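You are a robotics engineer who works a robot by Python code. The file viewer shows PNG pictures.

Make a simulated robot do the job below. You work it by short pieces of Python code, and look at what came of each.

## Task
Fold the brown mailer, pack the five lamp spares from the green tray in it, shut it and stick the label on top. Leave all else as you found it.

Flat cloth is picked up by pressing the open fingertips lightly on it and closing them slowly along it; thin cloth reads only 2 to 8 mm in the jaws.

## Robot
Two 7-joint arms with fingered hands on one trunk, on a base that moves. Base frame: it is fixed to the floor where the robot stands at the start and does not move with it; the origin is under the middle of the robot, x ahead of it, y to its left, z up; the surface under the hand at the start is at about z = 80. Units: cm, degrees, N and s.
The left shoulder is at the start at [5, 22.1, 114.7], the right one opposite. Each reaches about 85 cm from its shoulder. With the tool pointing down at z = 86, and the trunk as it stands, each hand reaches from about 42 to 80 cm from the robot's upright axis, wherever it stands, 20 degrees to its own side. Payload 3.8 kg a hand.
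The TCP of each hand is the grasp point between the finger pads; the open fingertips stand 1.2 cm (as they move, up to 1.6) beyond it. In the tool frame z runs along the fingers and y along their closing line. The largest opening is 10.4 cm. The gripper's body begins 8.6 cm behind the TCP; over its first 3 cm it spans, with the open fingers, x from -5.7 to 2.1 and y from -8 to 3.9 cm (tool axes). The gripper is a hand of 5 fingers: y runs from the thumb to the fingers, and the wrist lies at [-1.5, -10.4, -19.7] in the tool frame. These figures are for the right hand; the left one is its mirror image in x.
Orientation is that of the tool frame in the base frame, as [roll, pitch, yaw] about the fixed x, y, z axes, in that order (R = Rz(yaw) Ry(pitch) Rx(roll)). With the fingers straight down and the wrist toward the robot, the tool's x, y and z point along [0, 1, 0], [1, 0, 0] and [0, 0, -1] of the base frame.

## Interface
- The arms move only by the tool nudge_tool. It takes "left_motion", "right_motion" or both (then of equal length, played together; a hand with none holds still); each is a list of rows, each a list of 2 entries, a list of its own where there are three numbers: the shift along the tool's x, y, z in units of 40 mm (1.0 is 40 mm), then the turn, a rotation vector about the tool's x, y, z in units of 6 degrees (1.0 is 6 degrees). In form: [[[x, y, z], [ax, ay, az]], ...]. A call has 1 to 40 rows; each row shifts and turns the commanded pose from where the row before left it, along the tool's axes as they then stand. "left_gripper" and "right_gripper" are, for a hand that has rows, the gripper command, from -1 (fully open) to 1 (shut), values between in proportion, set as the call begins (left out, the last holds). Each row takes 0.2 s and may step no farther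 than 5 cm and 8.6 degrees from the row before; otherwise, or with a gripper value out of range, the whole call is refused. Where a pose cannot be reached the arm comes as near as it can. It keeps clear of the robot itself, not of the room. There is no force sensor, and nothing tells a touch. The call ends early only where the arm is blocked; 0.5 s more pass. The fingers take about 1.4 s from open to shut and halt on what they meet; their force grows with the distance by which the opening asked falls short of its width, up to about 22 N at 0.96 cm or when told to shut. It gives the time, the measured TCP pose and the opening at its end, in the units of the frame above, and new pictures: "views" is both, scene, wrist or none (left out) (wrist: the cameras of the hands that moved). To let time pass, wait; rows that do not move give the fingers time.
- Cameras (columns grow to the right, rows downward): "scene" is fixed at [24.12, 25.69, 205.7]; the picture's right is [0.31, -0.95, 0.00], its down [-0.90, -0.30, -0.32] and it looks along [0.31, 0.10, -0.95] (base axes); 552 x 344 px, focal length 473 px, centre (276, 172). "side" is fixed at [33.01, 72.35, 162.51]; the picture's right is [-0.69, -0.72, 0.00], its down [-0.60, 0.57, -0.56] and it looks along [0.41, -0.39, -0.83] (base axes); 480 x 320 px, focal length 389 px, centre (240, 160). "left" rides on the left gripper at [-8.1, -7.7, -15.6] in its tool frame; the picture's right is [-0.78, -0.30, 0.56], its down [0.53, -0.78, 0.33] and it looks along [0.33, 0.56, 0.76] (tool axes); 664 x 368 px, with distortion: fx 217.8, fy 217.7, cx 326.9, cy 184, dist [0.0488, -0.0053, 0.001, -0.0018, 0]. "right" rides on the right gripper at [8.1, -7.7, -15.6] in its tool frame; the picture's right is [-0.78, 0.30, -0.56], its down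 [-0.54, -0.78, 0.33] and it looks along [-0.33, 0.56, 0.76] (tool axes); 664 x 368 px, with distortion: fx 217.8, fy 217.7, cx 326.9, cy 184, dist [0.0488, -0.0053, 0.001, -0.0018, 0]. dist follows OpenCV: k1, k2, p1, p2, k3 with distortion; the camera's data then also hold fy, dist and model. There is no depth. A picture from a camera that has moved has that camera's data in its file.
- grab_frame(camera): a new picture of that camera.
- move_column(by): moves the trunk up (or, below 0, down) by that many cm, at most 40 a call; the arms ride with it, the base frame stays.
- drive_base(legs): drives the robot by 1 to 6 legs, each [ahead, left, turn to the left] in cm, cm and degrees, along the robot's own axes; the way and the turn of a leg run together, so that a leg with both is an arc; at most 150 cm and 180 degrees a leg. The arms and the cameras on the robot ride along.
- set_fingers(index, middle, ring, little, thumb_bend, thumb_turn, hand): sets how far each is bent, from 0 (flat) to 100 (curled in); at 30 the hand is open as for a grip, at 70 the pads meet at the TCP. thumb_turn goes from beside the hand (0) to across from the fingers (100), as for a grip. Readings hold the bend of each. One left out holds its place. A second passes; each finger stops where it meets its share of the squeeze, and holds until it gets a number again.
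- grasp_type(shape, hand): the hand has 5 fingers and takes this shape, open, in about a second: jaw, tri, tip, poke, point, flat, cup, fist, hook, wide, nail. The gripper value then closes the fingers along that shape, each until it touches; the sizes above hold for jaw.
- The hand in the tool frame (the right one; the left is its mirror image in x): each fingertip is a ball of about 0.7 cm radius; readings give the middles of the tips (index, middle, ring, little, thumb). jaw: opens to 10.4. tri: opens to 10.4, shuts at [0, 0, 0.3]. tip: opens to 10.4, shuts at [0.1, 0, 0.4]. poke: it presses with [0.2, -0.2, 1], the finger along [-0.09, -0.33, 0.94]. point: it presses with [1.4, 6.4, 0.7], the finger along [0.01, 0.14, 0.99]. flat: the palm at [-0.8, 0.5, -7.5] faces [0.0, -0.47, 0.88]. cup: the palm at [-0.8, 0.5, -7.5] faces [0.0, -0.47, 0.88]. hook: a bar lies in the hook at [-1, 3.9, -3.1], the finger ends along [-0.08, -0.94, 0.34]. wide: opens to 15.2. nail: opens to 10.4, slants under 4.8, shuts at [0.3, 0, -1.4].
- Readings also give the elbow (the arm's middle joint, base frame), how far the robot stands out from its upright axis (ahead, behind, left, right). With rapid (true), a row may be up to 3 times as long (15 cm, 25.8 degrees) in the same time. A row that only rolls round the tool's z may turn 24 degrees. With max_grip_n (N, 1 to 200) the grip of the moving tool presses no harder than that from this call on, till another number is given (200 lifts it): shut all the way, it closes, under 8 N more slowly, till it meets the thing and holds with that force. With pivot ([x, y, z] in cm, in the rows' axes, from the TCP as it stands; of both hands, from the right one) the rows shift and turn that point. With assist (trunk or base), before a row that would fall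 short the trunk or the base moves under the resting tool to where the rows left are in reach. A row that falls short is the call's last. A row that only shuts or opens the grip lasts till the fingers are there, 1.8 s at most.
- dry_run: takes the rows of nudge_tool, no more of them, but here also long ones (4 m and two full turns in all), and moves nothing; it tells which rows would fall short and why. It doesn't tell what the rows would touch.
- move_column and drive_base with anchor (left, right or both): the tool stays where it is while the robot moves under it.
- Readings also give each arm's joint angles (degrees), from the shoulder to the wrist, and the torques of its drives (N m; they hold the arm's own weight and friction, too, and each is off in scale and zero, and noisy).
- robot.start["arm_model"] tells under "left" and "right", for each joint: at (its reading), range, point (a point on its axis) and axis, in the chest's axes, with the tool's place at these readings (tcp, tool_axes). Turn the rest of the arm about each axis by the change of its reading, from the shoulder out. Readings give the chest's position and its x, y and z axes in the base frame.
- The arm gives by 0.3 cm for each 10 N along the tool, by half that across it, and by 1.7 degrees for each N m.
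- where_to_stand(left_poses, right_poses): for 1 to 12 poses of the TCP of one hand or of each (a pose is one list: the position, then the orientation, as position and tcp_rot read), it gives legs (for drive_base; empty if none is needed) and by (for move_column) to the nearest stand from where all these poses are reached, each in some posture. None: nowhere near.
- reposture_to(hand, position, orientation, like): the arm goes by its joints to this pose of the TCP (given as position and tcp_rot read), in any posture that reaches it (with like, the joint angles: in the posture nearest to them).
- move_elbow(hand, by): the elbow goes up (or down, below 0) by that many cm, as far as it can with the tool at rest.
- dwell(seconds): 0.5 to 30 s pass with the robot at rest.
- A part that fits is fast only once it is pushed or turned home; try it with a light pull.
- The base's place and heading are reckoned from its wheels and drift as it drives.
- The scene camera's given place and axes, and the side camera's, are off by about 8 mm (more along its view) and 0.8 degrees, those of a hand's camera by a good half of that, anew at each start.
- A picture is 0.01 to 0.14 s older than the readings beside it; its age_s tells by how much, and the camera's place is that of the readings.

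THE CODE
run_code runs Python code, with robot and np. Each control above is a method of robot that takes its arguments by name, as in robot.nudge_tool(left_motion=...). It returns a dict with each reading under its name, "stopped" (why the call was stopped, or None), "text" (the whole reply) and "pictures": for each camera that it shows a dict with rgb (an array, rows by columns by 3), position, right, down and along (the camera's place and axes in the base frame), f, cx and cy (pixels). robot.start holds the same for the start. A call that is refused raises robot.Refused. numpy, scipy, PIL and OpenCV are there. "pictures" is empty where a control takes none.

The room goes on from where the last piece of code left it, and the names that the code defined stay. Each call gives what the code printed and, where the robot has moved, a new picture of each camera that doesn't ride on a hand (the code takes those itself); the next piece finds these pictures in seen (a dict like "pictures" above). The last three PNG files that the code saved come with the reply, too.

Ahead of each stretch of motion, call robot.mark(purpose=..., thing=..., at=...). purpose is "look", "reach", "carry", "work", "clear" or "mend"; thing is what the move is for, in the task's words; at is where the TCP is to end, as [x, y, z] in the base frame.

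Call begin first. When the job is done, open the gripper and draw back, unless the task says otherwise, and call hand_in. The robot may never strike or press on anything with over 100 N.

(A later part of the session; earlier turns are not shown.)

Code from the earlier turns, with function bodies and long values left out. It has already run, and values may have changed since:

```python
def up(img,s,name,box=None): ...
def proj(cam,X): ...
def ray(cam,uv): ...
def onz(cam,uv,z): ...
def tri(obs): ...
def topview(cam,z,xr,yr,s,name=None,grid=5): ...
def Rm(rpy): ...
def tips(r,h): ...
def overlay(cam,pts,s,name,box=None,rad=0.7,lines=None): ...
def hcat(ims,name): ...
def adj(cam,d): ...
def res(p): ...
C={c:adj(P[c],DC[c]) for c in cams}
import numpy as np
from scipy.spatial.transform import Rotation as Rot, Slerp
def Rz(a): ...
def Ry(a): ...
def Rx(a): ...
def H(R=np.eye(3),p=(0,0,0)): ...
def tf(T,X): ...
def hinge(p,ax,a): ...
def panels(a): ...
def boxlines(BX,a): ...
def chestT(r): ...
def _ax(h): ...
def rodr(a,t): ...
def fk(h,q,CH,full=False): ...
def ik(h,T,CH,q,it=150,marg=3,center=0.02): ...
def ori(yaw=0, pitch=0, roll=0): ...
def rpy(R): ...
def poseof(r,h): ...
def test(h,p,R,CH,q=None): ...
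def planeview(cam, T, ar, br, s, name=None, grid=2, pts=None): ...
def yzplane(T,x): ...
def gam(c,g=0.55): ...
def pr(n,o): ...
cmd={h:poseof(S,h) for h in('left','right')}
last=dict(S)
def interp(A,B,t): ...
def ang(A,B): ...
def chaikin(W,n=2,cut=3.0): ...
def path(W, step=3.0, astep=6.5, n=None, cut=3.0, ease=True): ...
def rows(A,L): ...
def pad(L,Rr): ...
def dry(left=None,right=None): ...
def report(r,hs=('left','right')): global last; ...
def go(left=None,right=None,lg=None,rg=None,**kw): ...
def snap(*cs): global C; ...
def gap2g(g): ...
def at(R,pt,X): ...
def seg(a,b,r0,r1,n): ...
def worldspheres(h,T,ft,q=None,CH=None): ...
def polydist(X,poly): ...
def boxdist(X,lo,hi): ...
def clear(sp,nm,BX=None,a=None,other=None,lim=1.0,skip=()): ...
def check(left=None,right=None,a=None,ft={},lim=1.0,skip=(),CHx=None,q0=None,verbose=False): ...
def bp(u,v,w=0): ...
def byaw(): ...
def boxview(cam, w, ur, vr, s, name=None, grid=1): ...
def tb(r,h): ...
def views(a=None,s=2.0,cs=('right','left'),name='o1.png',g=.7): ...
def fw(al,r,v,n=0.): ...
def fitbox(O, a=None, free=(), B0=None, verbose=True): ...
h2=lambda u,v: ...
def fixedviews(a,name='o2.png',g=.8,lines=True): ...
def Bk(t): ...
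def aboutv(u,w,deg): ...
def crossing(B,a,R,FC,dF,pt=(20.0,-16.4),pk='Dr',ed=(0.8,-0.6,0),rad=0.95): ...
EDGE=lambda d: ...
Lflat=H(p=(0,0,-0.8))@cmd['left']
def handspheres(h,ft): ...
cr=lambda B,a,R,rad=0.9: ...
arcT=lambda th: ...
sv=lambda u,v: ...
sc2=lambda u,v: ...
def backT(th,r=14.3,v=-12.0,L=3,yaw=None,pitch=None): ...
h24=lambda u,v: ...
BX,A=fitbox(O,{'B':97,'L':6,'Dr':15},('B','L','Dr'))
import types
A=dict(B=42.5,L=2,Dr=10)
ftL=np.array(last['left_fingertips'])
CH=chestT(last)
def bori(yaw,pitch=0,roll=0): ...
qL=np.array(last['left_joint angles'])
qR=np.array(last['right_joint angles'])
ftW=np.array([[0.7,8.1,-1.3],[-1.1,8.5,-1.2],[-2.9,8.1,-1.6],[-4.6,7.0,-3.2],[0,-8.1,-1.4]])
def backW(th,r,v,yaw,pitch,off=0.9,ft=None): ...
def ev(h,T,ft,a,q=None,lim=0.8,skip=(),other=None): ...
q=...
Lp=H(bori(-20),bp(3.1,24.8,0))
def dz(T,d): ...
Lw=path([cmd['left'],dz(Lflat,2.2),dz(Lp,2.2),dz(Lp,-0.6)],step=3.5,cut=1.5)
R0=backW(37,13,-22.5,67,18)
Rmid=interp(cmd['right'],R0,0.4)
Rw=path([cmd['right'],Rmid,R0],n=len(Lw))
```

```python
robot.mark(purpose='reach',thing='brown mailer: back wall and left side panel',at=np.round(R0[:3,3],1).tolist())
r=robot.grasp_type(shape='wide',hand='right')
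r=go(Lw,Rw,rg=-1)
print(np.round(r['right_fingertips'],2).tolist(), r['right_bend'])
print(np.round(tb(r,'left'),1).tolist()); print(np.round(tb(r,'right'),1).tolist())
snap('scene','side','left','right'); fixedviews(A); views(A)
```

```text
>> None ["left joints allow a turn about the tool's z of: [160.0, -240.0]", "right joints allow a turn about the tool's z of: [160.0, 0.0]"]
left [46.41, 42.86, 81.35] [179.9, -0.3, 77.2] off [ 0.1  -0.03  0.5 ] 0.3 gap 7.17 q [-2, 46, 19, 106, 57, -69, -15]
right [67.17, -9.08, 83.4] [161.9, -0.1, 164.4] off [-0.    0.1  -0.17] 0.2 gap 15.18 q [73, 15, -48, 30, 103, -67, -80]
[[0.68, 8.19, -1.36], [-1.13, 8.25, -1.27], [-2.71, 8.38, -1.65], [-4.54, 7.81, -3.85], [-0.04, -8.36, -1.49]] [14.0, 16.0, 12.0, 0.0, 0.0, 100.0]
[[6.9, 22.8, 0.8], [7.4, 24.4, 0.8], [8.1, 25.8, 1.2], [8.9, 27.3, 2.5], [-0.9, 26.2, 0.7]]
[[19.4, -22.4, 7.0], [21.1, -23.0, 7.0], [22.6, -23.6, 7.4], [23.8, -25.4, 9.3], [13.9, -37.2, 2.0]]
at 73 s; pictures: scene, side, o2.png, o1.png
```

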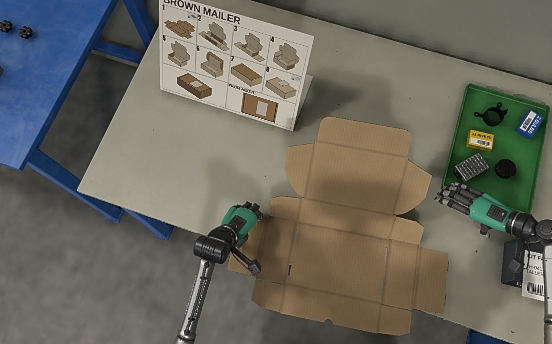

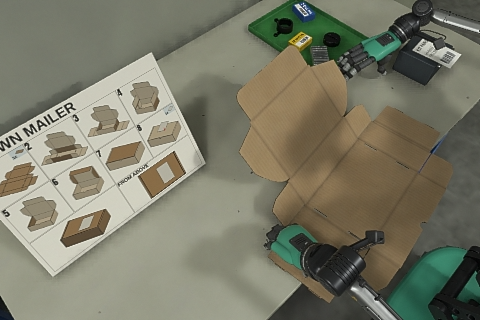

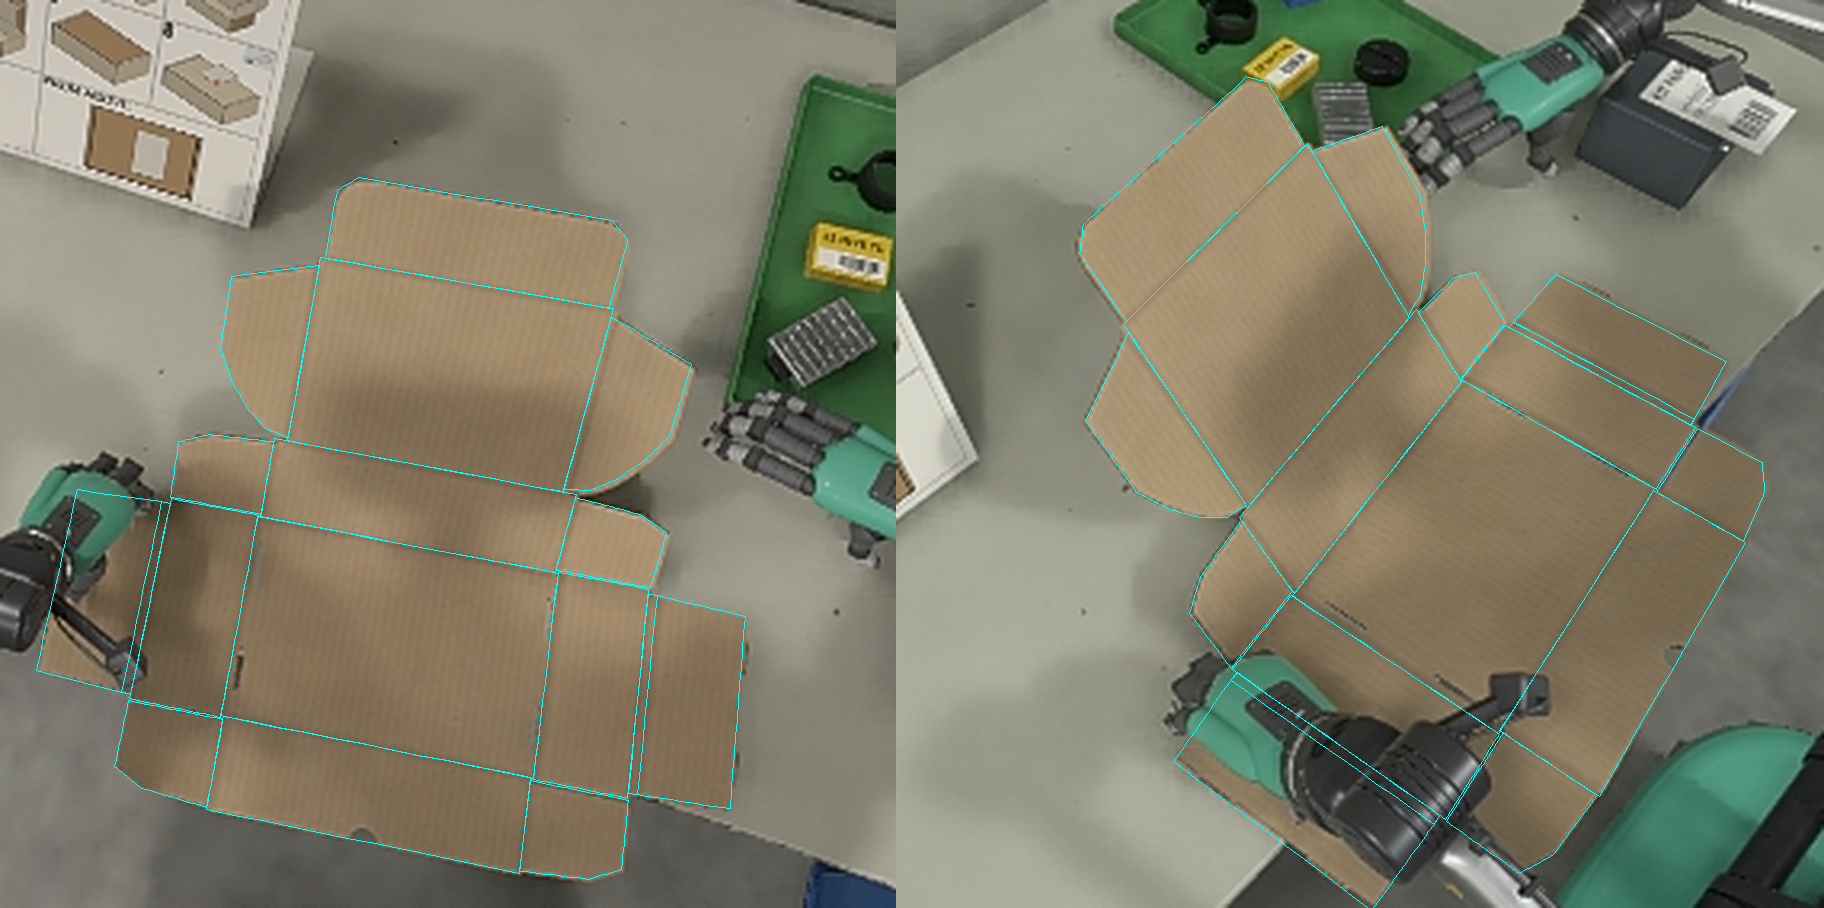

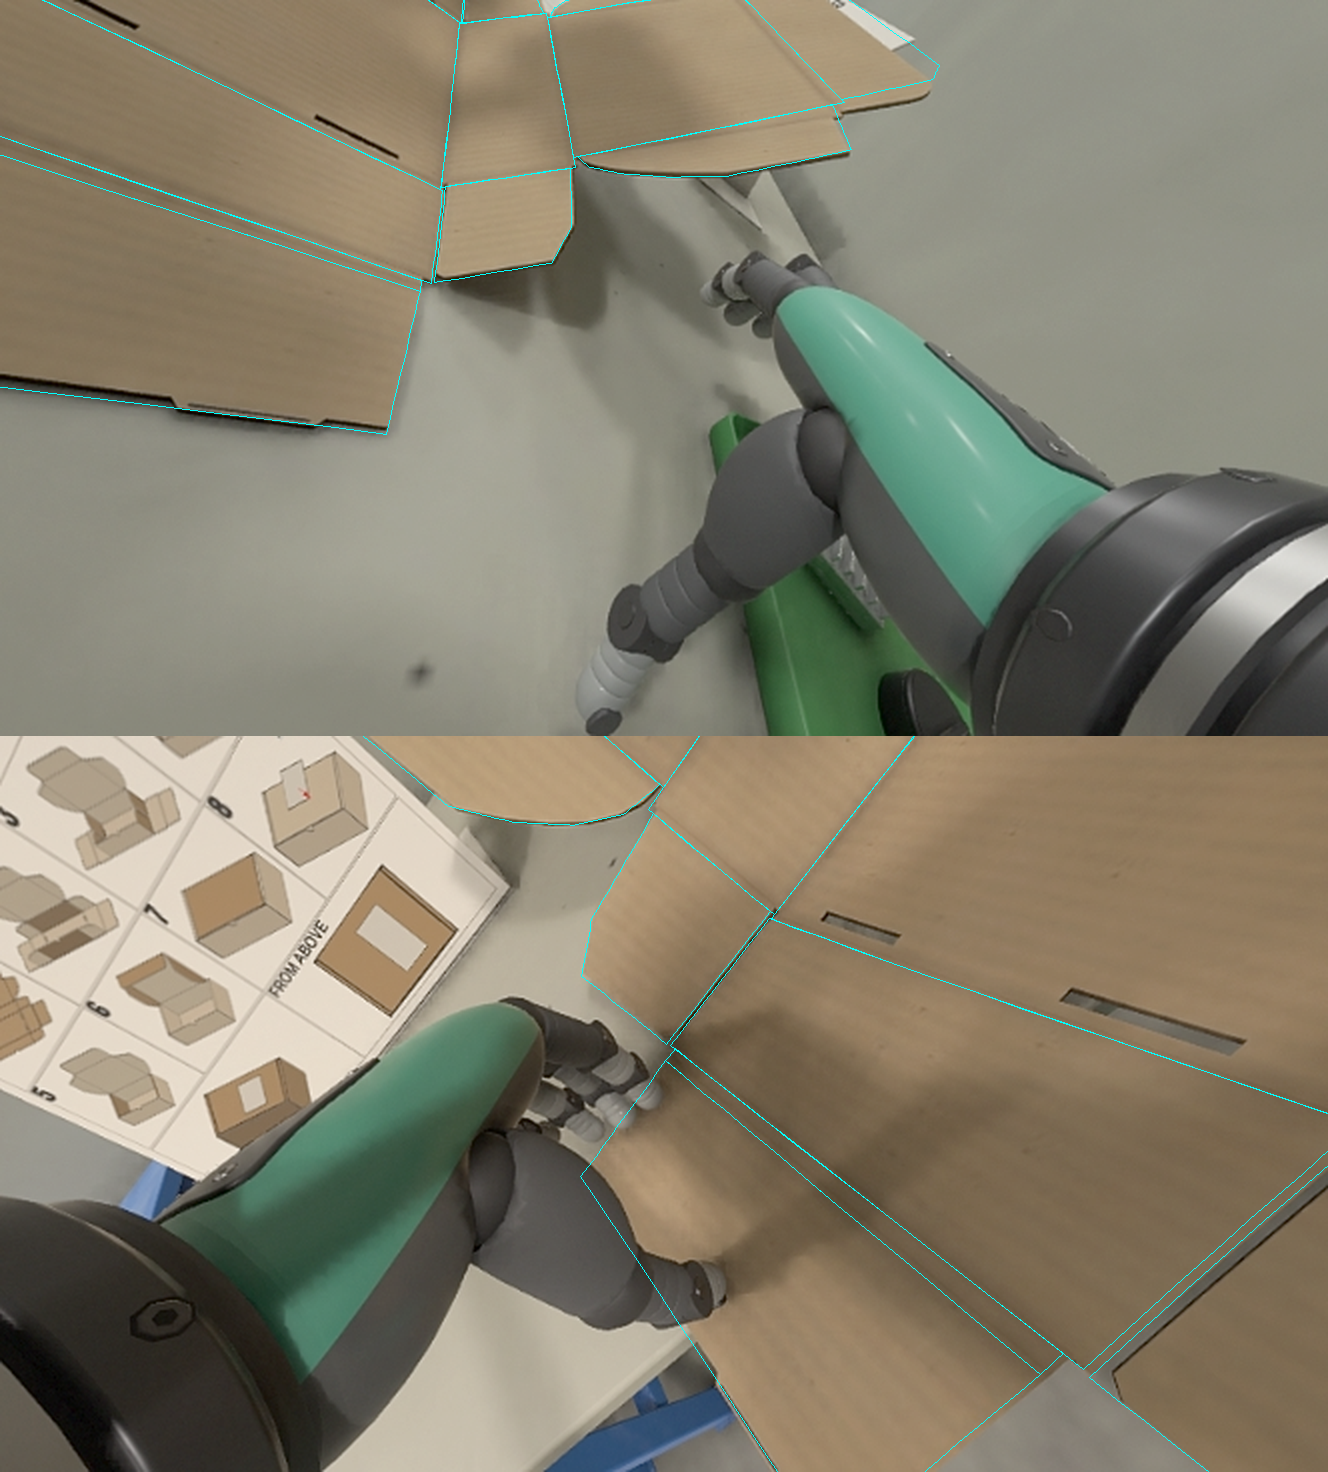

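```python
ftW=np.array(r['right_fingertips'])
KP=[(39,13,-12,68,19),(60,12.5,-11,78,20),(80,11.5,-10.5,88,18),(100,10,-10,94,12),(120,9,-10,95,5),(135,9,-10,95,0),(160,9,-10,95,0),(175,9,-10,95,0)]
KP=np.array(KP,float)
def arcW(th,off=0.9): return backW(th,*[np.interp(th,KP[:,0],KP[:,i]) for i in (1,2,3,4)],off=off)
W=[cmd['right']]+[arcW(t) for t in (39,50,60,70,80,90,100,110,120,128,135)]
Rw=path(W,step=2.2,cut=1.5)
print(len(Rw)); check(None,Rw,dict(B=42),lim=1.0,skip=('B','L','Dr','Br'))
robot.mark(purpose='work',thing='brown mailer: back wall',at=np.round(Rw[-1][:3,3],1).tolist())
r=go(None,Rw)
print(np.round(tb(r,'right'),1).tolist())
A=dict(B=133,L=4,Dr=15)
snap('scene','side','left','right'); fixedviews(A); views(A)
```

```text
Traceback (most recent call last):
  File "code62", line 5, in <module>
    W=[cmd['right']]+[arcW(t) for t in (39,50,60,70,80,90,100,110,120,128,135)]
                      ~~~~^^^
  File "code62", line 4, in arcW
    def arcW(th,off=0.9): return backW(th,*[np.interp(th,KP[:,0],KP[:,i]) for i in (1,2,3,4)],off=off)
                                 ~~~~~^^^^^^^^^^^^^^^^^^^^^^^^^^^^^^^^^^^^^^^^^^^^^^^^^^^^^^^^^^^^^^^^
  File "code59", line 5, in backW
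    return at(bori(yaw,pitch),ft[0],X)
              ~~~~^^^^^^^^^^^
  File "code58", line 4, in bori
    def bori(yaw,pitch=0,roll=0): return ori(byaw()+yaw,pitch,roll)
                                         ~~~^^^^^^^^^^^^^^^^^^^^^^^
ValueError: matmul: Input operand 1 has a mismatch in its core dimension 0, with gufunc signature (n?,k),(k,m?)->(n?,m?) (size 4 is different from 3)
at 73 s; pictures: none, as the robot has not moved
```

```python
R0=np.array([[0,1,0],[1,0,0],[0,0,-1.]])
used=set()
def _names(co):
    for n in co.co_names: used.add(n)
    for c in co.co_consts:
        if isinstance(c,types.CodeType): _names(c)
for k_,v_ in list(globals().items()):
    if isinstance(v_,types.FunctionType) and not v_.__code__.co_filename.startswith('/'): _names(v_.__code__)
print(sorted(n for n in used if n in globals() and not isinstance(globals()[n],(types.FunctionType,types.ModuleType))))
print(np.round(arcW(39),2))
W=[cmd['right']]+[arcW(t) for t in (39,50,60,70,80,90,100,110,120,128,135)]
Rw=path(W,step=2.2,cut=1.5)
print(len(Rw)); check(None,Rw,dict(B=42),lim=1.0,skip=('B','L','Dr','Br'))
```

```text
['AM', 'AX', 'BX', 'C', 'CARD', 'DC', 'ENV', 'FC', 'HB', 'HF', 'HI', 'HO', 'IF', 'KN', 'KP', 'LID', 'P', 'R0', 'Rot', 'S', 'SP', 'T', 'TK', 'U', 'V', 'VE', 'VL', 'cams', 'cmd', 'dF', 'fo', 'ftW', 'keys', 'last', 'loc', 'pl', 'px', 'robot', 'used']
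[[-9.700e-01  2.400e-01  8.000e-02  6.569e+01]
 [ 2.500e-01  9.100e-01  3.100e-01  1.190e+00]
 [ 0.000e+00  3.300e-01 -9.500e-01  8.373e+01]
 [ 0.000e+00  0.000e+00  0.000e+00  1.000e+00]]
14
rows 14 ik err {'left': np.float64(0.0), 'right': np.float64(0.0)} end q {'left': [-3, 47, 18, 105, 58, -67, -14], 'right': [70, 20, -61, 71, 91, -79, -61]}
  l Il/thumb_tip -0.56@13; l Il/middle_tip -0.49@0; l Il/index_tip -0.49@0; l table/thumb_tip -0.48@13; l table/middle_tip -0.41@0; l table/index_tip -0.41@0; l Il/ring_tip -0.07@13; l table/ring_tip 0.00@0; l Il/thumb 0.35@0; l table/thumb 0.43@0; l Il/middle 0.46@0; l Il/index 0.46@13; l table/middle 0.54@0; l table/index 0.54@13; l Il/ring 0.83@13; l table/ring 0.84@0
at 73 s; pictures: none, as the robot has not moved
```

```python
robot.mark(purpose='work',thing='brown mailer: back wall',at=np.round(Rw[-1][:3,3],1).tolist())
r=go(None,Rw)
print(np.round(tb(r,'right'),1).tolist())
A=dict(B=133,L=4,Dr=15)
snap('scene','side','left','right'); fixedviews(A); views(A)
```

```text
>> None ["right joints allow a turn about the tool's z of: [230.0, -60.0]"]
left [46.36, 42.89, 81.31] [179.3, -0.4, 76.8] off [0.05 0.   0.46] 1.0 gap 6.86 q [-2, 45, 20, 106, 58, -68, -16]
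right [52.52, 0.71, 85.8] [179.9, 0.3, -168.0] off [-0.26  0.25 -0.04] 0.4 gap 15.18 q [71, 21, -63, 72, 93, -77, -60]
[[2.6, -9.7, 7.1], [4.3, -9.5, 6.9], [5.9, -9.2, 7.3], [7.8, -9.7, 9.5], [4.6, -26.2, 7.1]]
at 77 s; pictures: scene, side, o2.png, o1.png
```

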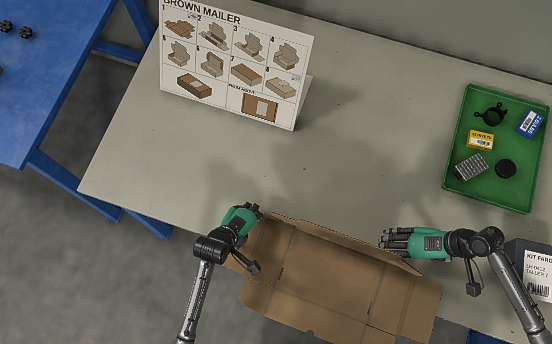

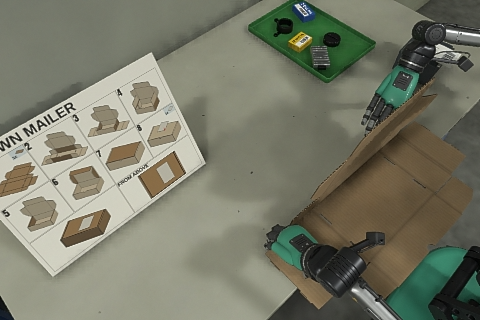

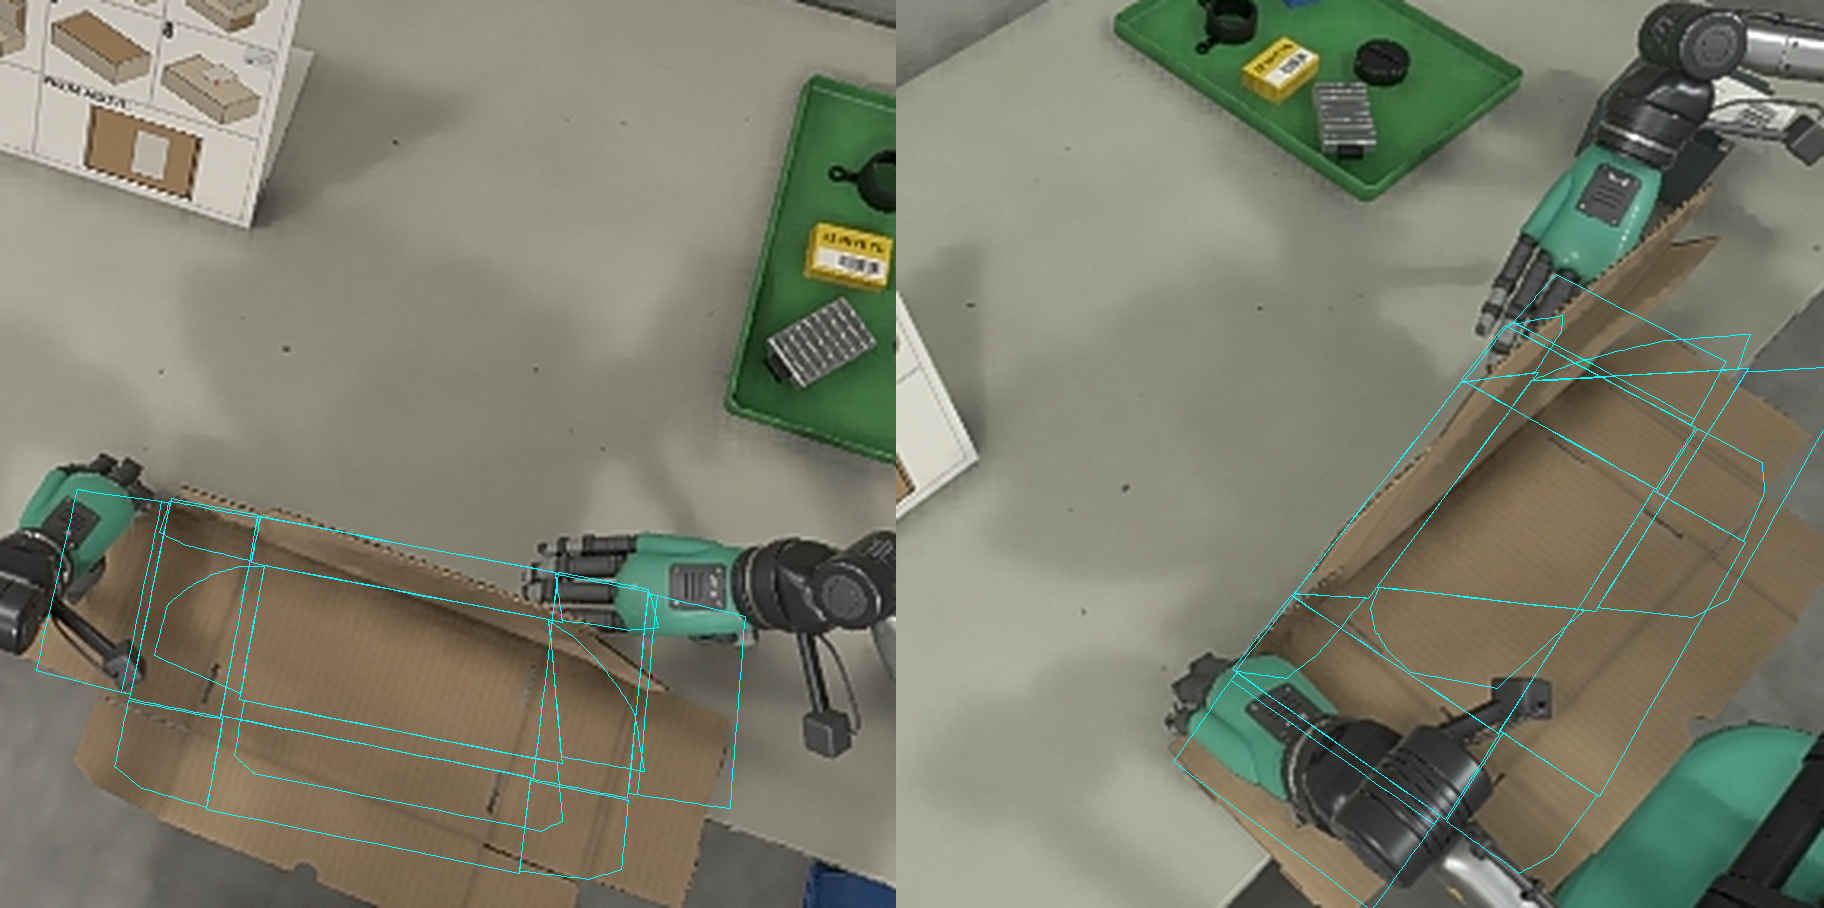

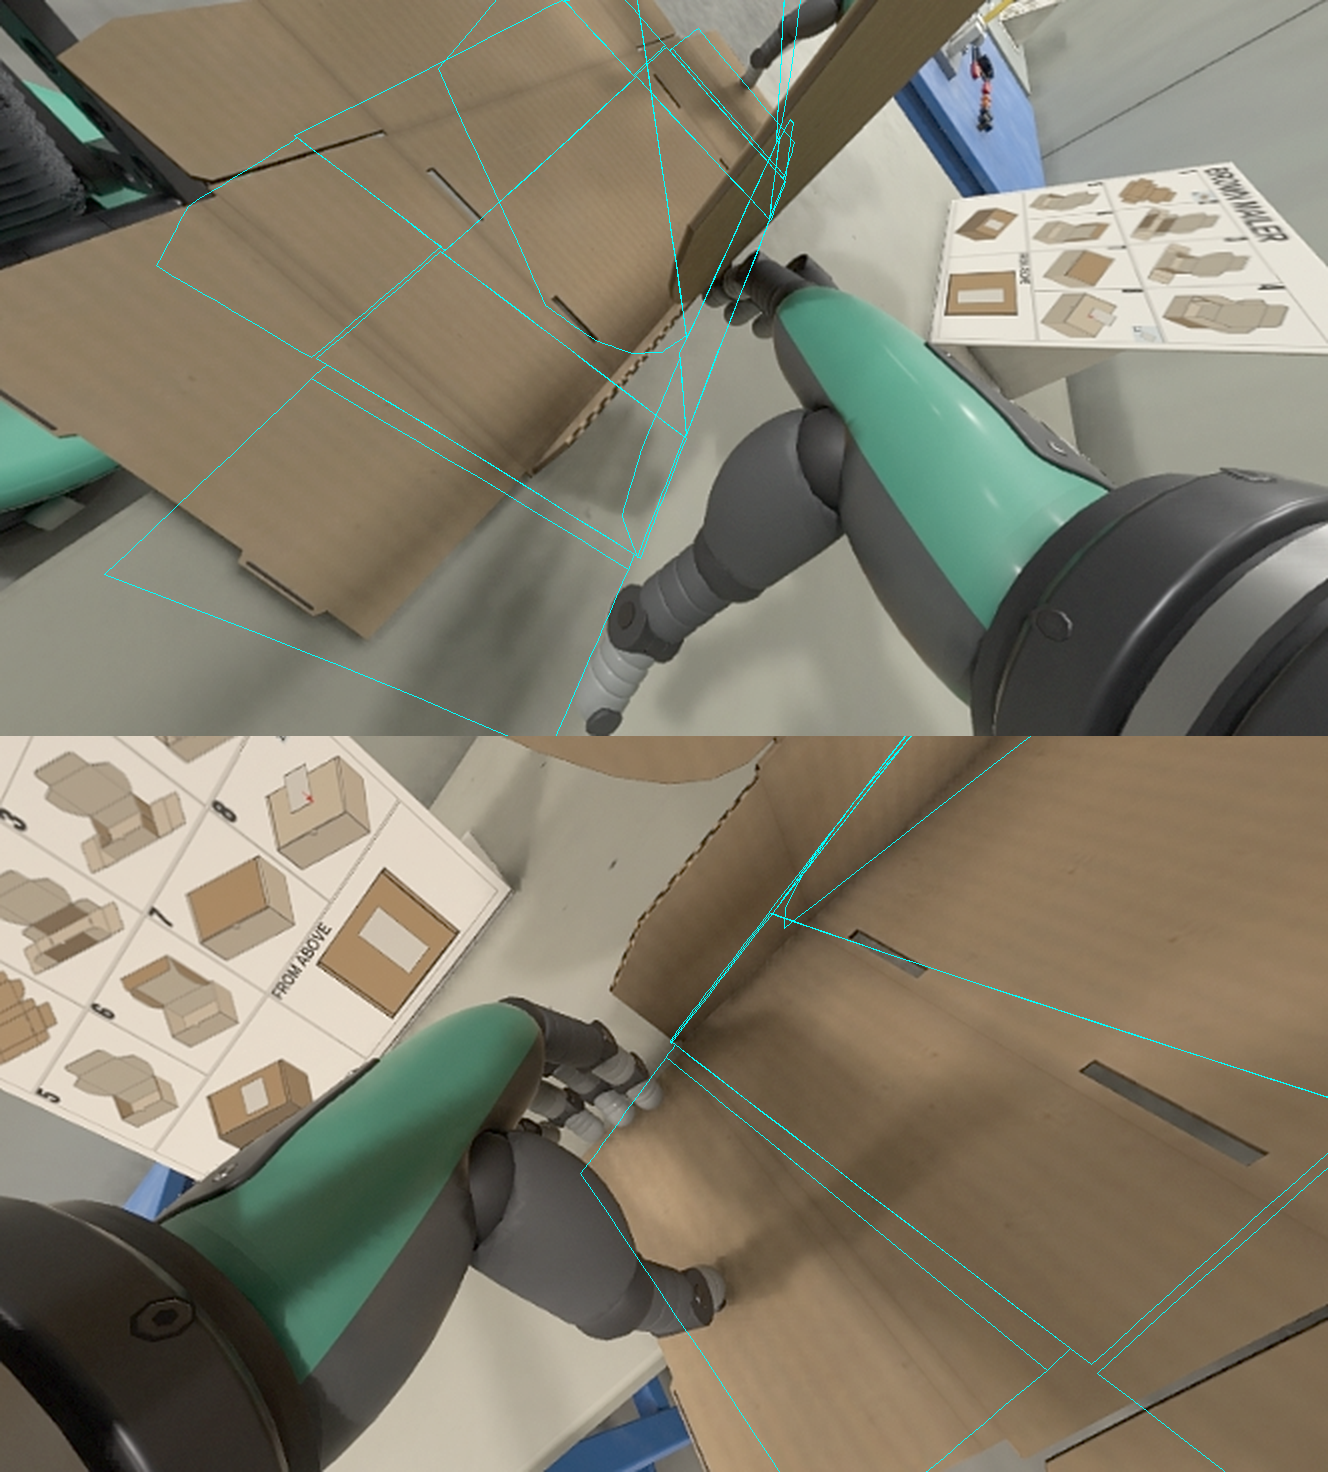

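```python
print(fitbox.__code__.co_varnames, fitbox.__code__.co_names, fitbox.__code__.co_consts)
P0=panels({})
for k in ('base','F','Fl','Ol','Il','Ir','Bl','Dl','T'): print(k,np.round(P0[k][1][:,:2],2).tolist())
print([(n,globals()[n]) for n in ('U','V','VE','VL','HB','HF','HI','HO','SP','TK','LID')])
```

```text
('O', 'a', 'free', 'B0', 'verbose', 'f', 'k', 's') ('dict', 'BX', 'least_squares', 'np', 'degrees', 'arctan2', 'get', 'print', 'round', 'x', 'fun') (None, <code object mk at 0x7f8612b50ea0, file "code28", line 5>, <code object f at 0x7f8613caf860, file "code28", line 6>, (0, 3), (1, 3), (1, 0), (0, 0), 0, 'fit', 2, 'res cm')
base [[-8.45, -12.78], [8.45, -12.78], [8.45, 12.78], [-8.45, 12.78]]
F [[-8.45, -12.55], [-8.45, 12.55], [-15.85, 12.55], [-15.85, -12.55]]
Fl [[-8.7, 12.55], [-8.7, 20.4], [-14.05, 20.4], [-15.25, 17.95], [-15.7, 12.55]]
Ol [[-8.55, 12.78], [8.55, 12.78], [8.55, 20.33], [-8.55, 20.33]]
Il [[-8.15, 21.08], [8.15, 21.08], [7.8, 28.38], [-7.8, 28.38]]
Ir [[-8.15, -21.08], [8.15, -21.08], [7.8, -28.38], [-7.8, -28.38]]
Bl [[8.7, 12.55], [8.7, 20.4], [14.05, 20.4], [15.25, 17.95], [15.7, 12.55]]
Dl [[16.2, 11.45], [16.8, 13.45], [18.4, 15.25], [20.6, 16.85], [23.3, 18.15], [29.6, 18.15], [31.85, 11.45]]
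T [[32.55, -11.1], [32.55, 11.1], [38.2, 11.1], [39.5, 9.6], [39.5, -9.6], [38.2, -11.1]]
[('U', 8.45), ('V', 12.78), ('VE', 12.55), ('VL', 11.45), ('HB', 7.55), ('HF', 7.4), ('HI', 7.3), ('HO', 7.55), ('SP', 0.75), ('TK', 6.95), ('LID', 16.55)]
at 77 s; pictures: none, as the robot has not moved
```

```python
O=[('right',h2(368,638),'Ir',7.8,-28.38),('right',h2(384,132),'base',-8.6,-12.65),('right',h2(531,474),'Br',8.7,-20.4),
('right',h2(431,169),'base',-6.2,-12.2),('right',h2(483,219),'base',-2.7,-12.2),('right',h2(555,297),'base',2.7,-12.2),('right',h2(597,340),'base',6.2,-12.2),
('left',h2(853,933-736),'base',6.2,12.2),('left',h2(924,972-736),'base',2.7,12.2),('left',h2(1087,1066-736),'base',-2.7,12.2),('left',h2(1262,1160-736),'base',-6.2,12.2),
('left',h2(613,990-736),'Bl',14.05,20.4),('left',h2(757,766-736),'Bl',15.7,12.55),('scene',sc2(730,718),'Ir',7.8,-28.38),('scene',sc2(74,760),'Fl',-14.05,20.4),
('side',sv(1718,238),'Dr',29.6,-18.15),('scene',sc2(668,692),'Dr',29.6,-18.15),('scene',sc2(180,485),'Dl',29.6,18.15)]
BX,A=fitbox(O,dict(B=100,L=2,Dr=15),free=('B','L','Dr'))
print(byaw(),BX[:3,3],A); print(np.round(tb(last,'right'),1).tolist(),np.round(tb(last,'left'),1).tolist())
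fixedviews(A); views(A)
```

```text
fit [42.47 18.95 -2.   96.47  2.06 14.36] ('B', 'L', 'Dr') res cm [-0.22  0.32 -0.33  0.13 -0.09  0.12 -0.38  0.11 -0.37  0.29 -0.31  0.1
 -0.23  0.19 -0.2   0.05 -0.19  0.08 -0.15 -0.04 -0.18 -0.03 -0.09  0.16
 -0.16  0.29 -0.07 -0.08 -0.22  0.14  0.06  0.14 -0.36 -0.39 -0.22  0.05]
-1.9986330382288844 [42.46934031 18.94825257 80.2       ] {'B': np.float64(96.46767433859078), 'L': np.float64(2.063065426469487), 'Dr': np.float64(14.356181975216868)}
[[8.1, -10.1, 7.1], [9.8, -9.6, 6.9], [11.3, -9.1, 7.3], [13.2, -9.2, 9.5], [12.7, -26.0, 7.1]] [[7.0, 22.7, 0.8], [7.5, 24.3, 0.8], [7.7, 25.9, 1.2], [8.2, 27.5, 2.5], [-1.2, 25.0, 0.8]]
at 77 s; pictures: o2.png, o1.png
```

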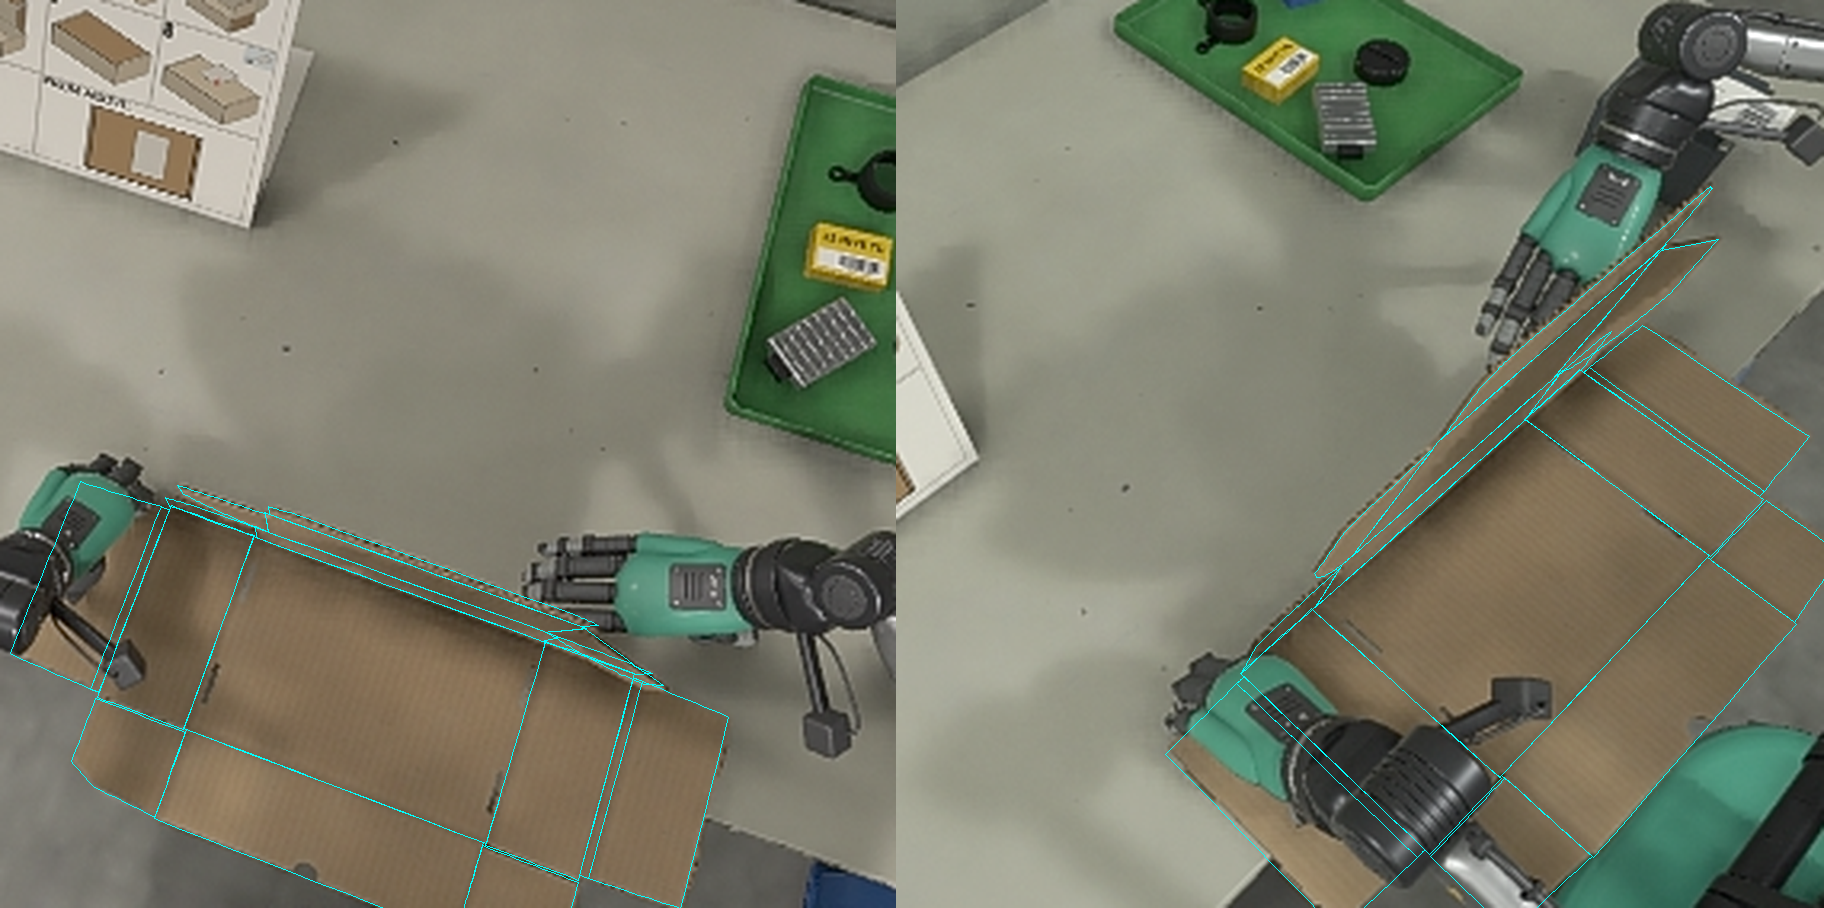

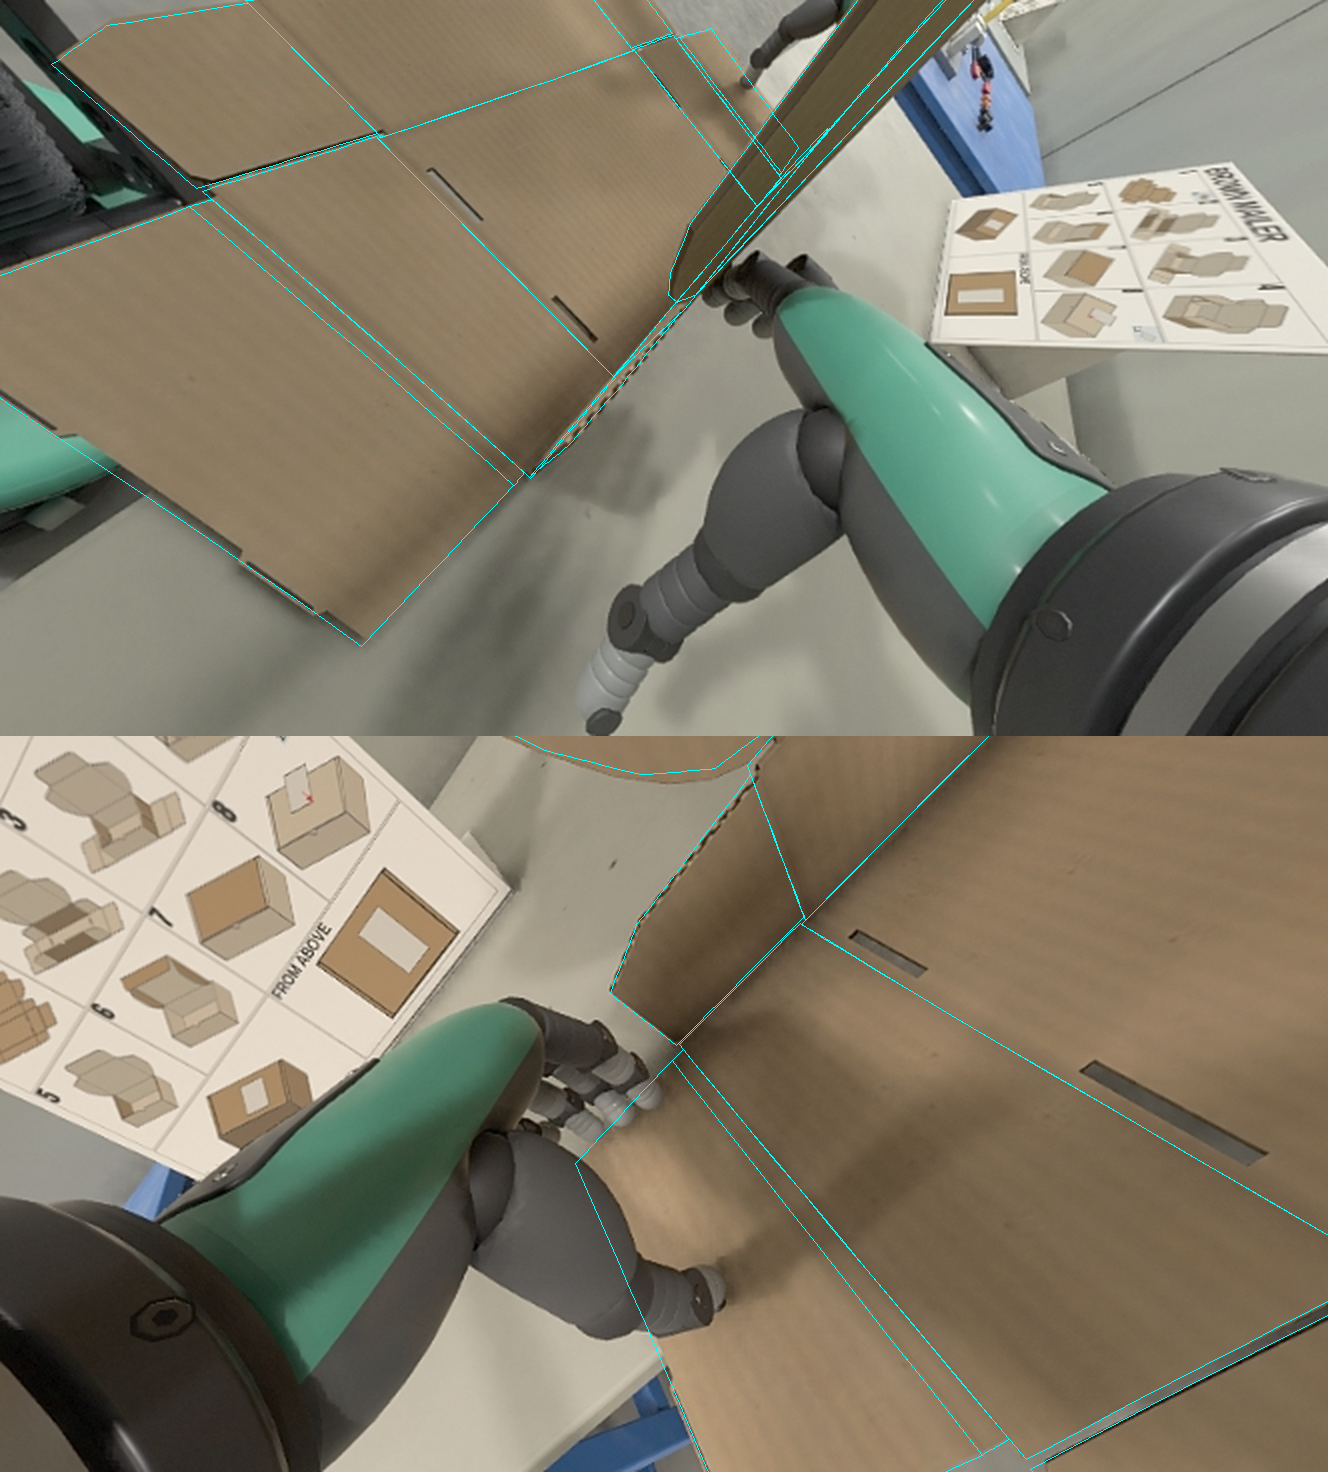

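```python
from PIL import Image, ImageDraw
def mark_img(cn,pts,s=2,g=0.5,lines=None):
    c=C[cn]; im=Image.fromarray((255*(c['rgb']/255.)**g).astype('uint8')).resize((int(c['rgb'].shape[1]*s),int(c['rgb'].shape[0]*s)),Image.BICUBIC)
    d=ImageDraw.Draw(im)
    for X,lab in pts:
        p=np.array(proj(c,np.array(X,float))).reshape(-1)[:2]*s+s/2-0.5
        d.ellipse([p[0]-3,p[1]-3,p[0]+3,p[1]+3],outline=(255,0,0)); d.text((p[0]+4,p[1]-4),lab,fill=(255,255,0))
    return im
pts=[((x,y,z),'%d,%d,%d'%(x,y,z)) for x in (10,20) for y in (0,12) for z in (60,80,95)]
ims=[mark_img(c,pts) for c in ('side','right')]
Wd=max(i.width for i in ims); o=Image.new('RGB',(Wd,sum(i.height for i in ims))); y=0
for i in ims: o.paste(i,(0,y)); y+=i.height
o.save('o1.png')
```

```text
at 77 s; pictures: o1.png
```

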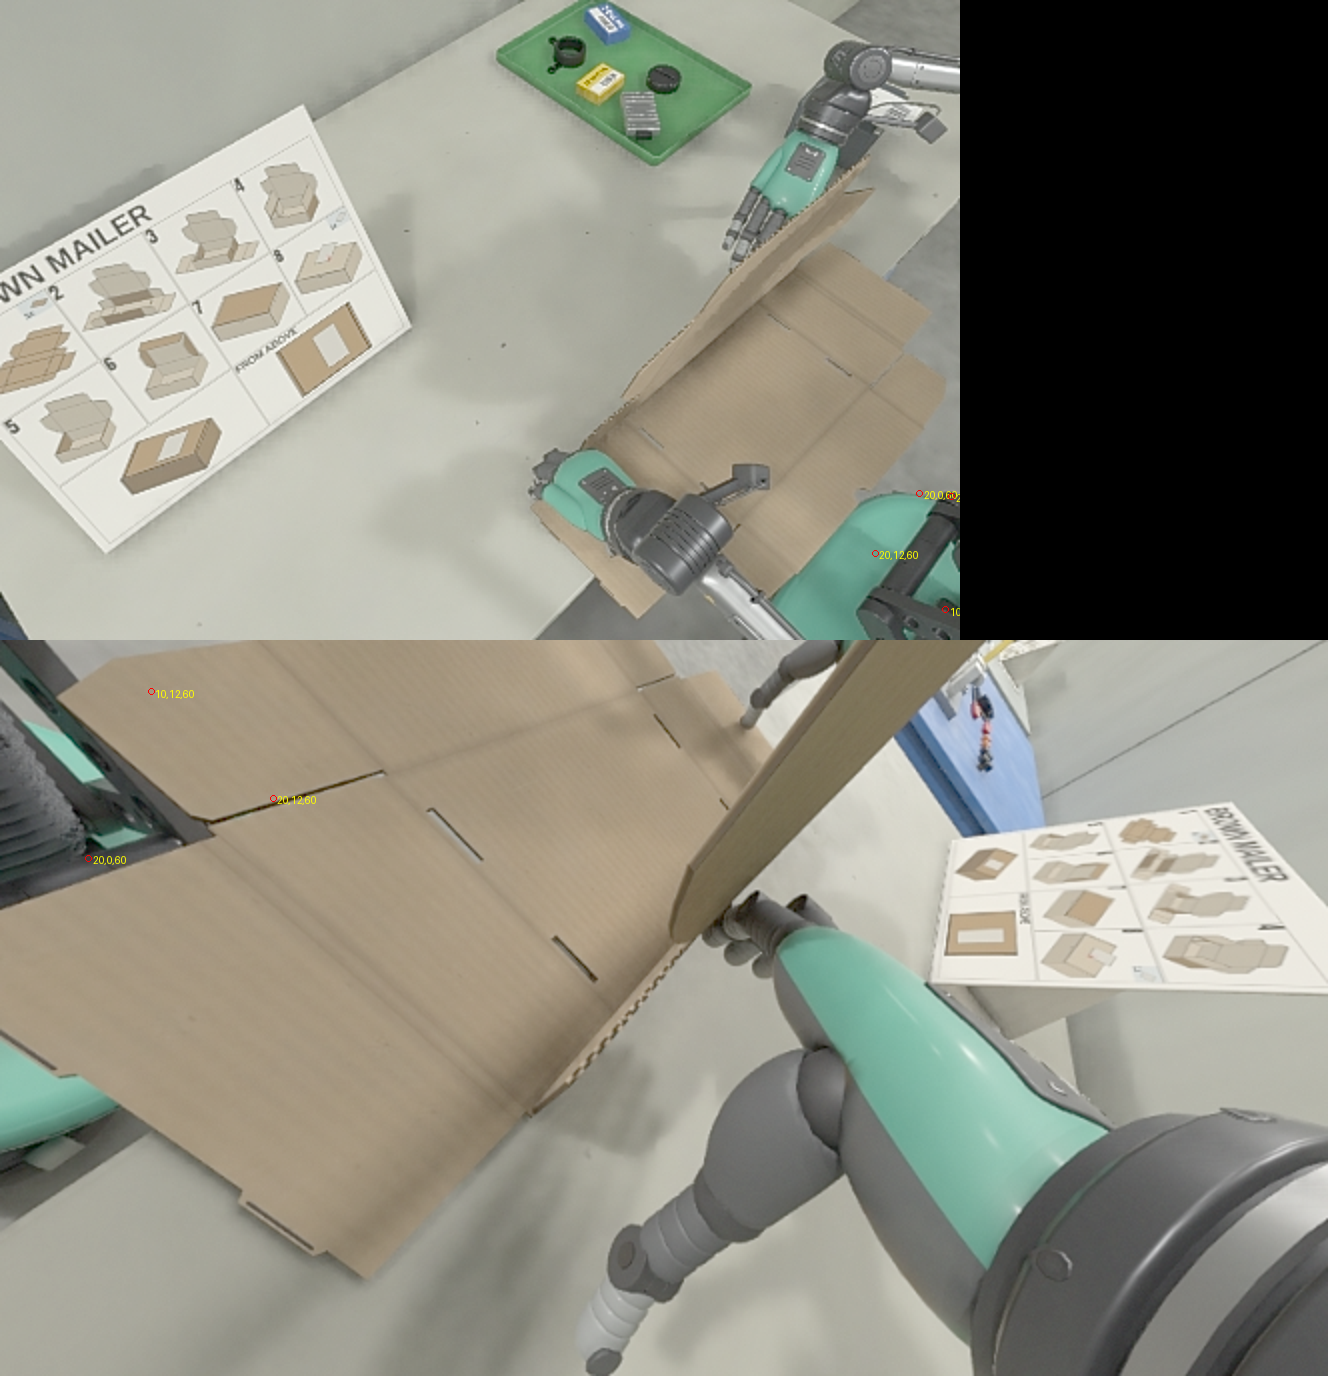

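```python
KP=np.array([(80,13.5,-8.5,98,5),(97,14,-8,98,3),(110,13.5,-8,97,2),(125,12.3,-8,96,0),(140,11,-8,95,0),(155,10,-8,95,0),(175,10,-8,95,0)],float)
q=np.array(last['right_joint angles'])
ftLn=np.array(last['left_fingertips'])
for th in (97,110,125,140,155,170):
    Tq=arcW(th); print(th,np.round(tf(np.linalg.inv(BX),tf(Tq,ftW[[0,4]])),1).tolist()); q=ev('right',Tq,ftW,dict(B=th-3,L=6,Dr=14),q,lim=1.5)
    ev('left',poseof(last,'left'),ftLn,dict(B=th-3,L=6,Dr=14),lim=2,skip=('table','Il','Sl','Ol'))
```

```text
97 [[7.6, -8.0, 14.0], [10.7, -24.3, 13.3]]
  e0.0 [74, 23, -61, 81, 93, -76, -47] L/index_tip 0.1; L/index 0.2; Dr/index 0.8
  e0.0 [-2, 45, 19, 106, 58, -68, -16] Bl/index 0.9; Bl/index_tip 1.9
110 [[4.7, -8.0, 13.0], [7.4, -24.3, 12.5]]
  e0.0 [72, 26, -62, 90, 91, -74, -40] L/index_tip 0.0; L/index 0.4
  e0.0 [-2, 45, 19, 106, 58, -68, -16] Bl/index 1.0; Bl/index_tip 1.8
125 [[2.1, -8.0, 10.6], [4.6, -24.4, 10.7]]
  e0.0 [70, 29, -64, 97, 87, -72, -35] L/index_tip -0.0; L/index 0.5; L/middle_tip 1.3
  e0.0 [-2, 45, 19, 106, 58, -68, -16] Dl/cam 0.4; Bl/index 1.3; Bl/index_tip 1.6
140 [[0.6, -8.0, 7.8], [2.8, -24.4, 7.9]]
  e0.0 [66, 31, -66, 100, 84, -69, -33] L/index_tip -0.1; L/index 0.6; L/middle_tip 0.9
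  e0.0 [-2, 45, 19, 106, 58, -68, -16] Bl/index 1.4; Bl/index_tip 1.5; Dl/cam 1.8
155 [[-0.2, -8.0, 5.0], [1.9, -24.4, 5.2]]
  e0.0 [64, 31, -68, 101, 82, -66, -34] L/index_tip -0.1; L/middle_tip 0.4; B/middle_tip 0.6; L/index 0.7; L/middle 1.4; B/ring_tip 1.4; L/ring_tip 1.5
  e0.0 [-2, 45, 19, 106, 58, -68, -16] Bl/index_tip 1.5; Bl/index 1.6
170 [[-1.2, -8.0, 2.6], [0.9, -24.4, 2.8]]
  e0.0 [61, 32, -69, 101, 80, -64, -35] L/index_tip -0.1; L/middle_tip -0.0; B/middle_tip 0.2; B/ring_tip 0.6; L/index 0.8; L/ring_tip 0.8; L/middle 1.0; B/middle 1.2
  e0.0 [-2, 45, 19, 106, 58, -68, -16] Bl/index_tip 1.6; Bl/index 1.8
at 77 s; pictures: none, as the robot has not moved
```

```python
def rot_about(Tp,pt,axis,deg):
    Rr=Rot.from_rotvec(np.radians(deg)*np.array(axis,float)/np.linalg.norm(axis)).as_matrix()
    M=H(Rr,np.array(pt)-Rr@np.array(pt)); return M@Tp
Lc=cmd['left'].copy()
pv=tf(Lc,np.array([[0.2,0,1.0]]))[0]
cands=[rot_about(Lc,pv,Lc[:3,1],s) for s in (4,-4)]
Lc2=max(cands,key=lambda M:tf(M,np.array([[-8.1,-7.7,-15.6]]))[0][1]); Lc2=dz(Lc2,-0.4)
W=[cmd['right'],arcW(97)]+[arcW(t) for t in (104,111,118,125)]
Rw=path(W,step=1.8,cut=1.0)
Lw=path([Lc,Lc2],n=3)
robot.mark(purpose='work',thing='brown mailer: back wall',at=np.round(Rw[-1][:3,3],1).tolist())
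r=go(Lw,Rw)
print(np.round(tb(r,'right'),1).tolist(),np.round(tb(r,'left'),1).tolist())
A=dict(B=121,L=8,Dr=14)
snap('scene','side','left','right'); fixedviews(A); views(A)
```

```text
>> None ["left joints allow a turn about the tool's z of: [160.0, -230.0]", "right joints allow a turn about the tool's z of: [190.0, -140.0]"]
left [46.33, 43.01, 81.59] [178.9, 2.9, 77.0] off [-0.    0.05  1.13] 1.6 gap 7.17 q [-1, 45, 20, 103, 61, -69, -17]
right [45.36, 2.91, 89.41] [179.7, 0.1, -176.0] off [-0.21  0.15 -0.02] 0.3 gap 15.18 q [69, 29, -64, 97, 86, -72, -35]
[[2.0, -7.7, 10.8], [3.7, -7.6, 10.5], [5.3, -7.3, 10.9], [7.1, -7.7, 13.1], [4.4, -24.2, 10.7]] [[7.0, 22.8, 1.1], [7.4, 24.4, 1.0], [7.7, 26.0, 1.4], [8.2, 27.7, 2.6], [-1.2, 25.0, 1.0]]
at 79 s; pictures: scene, side, o2.png, o1.png
```

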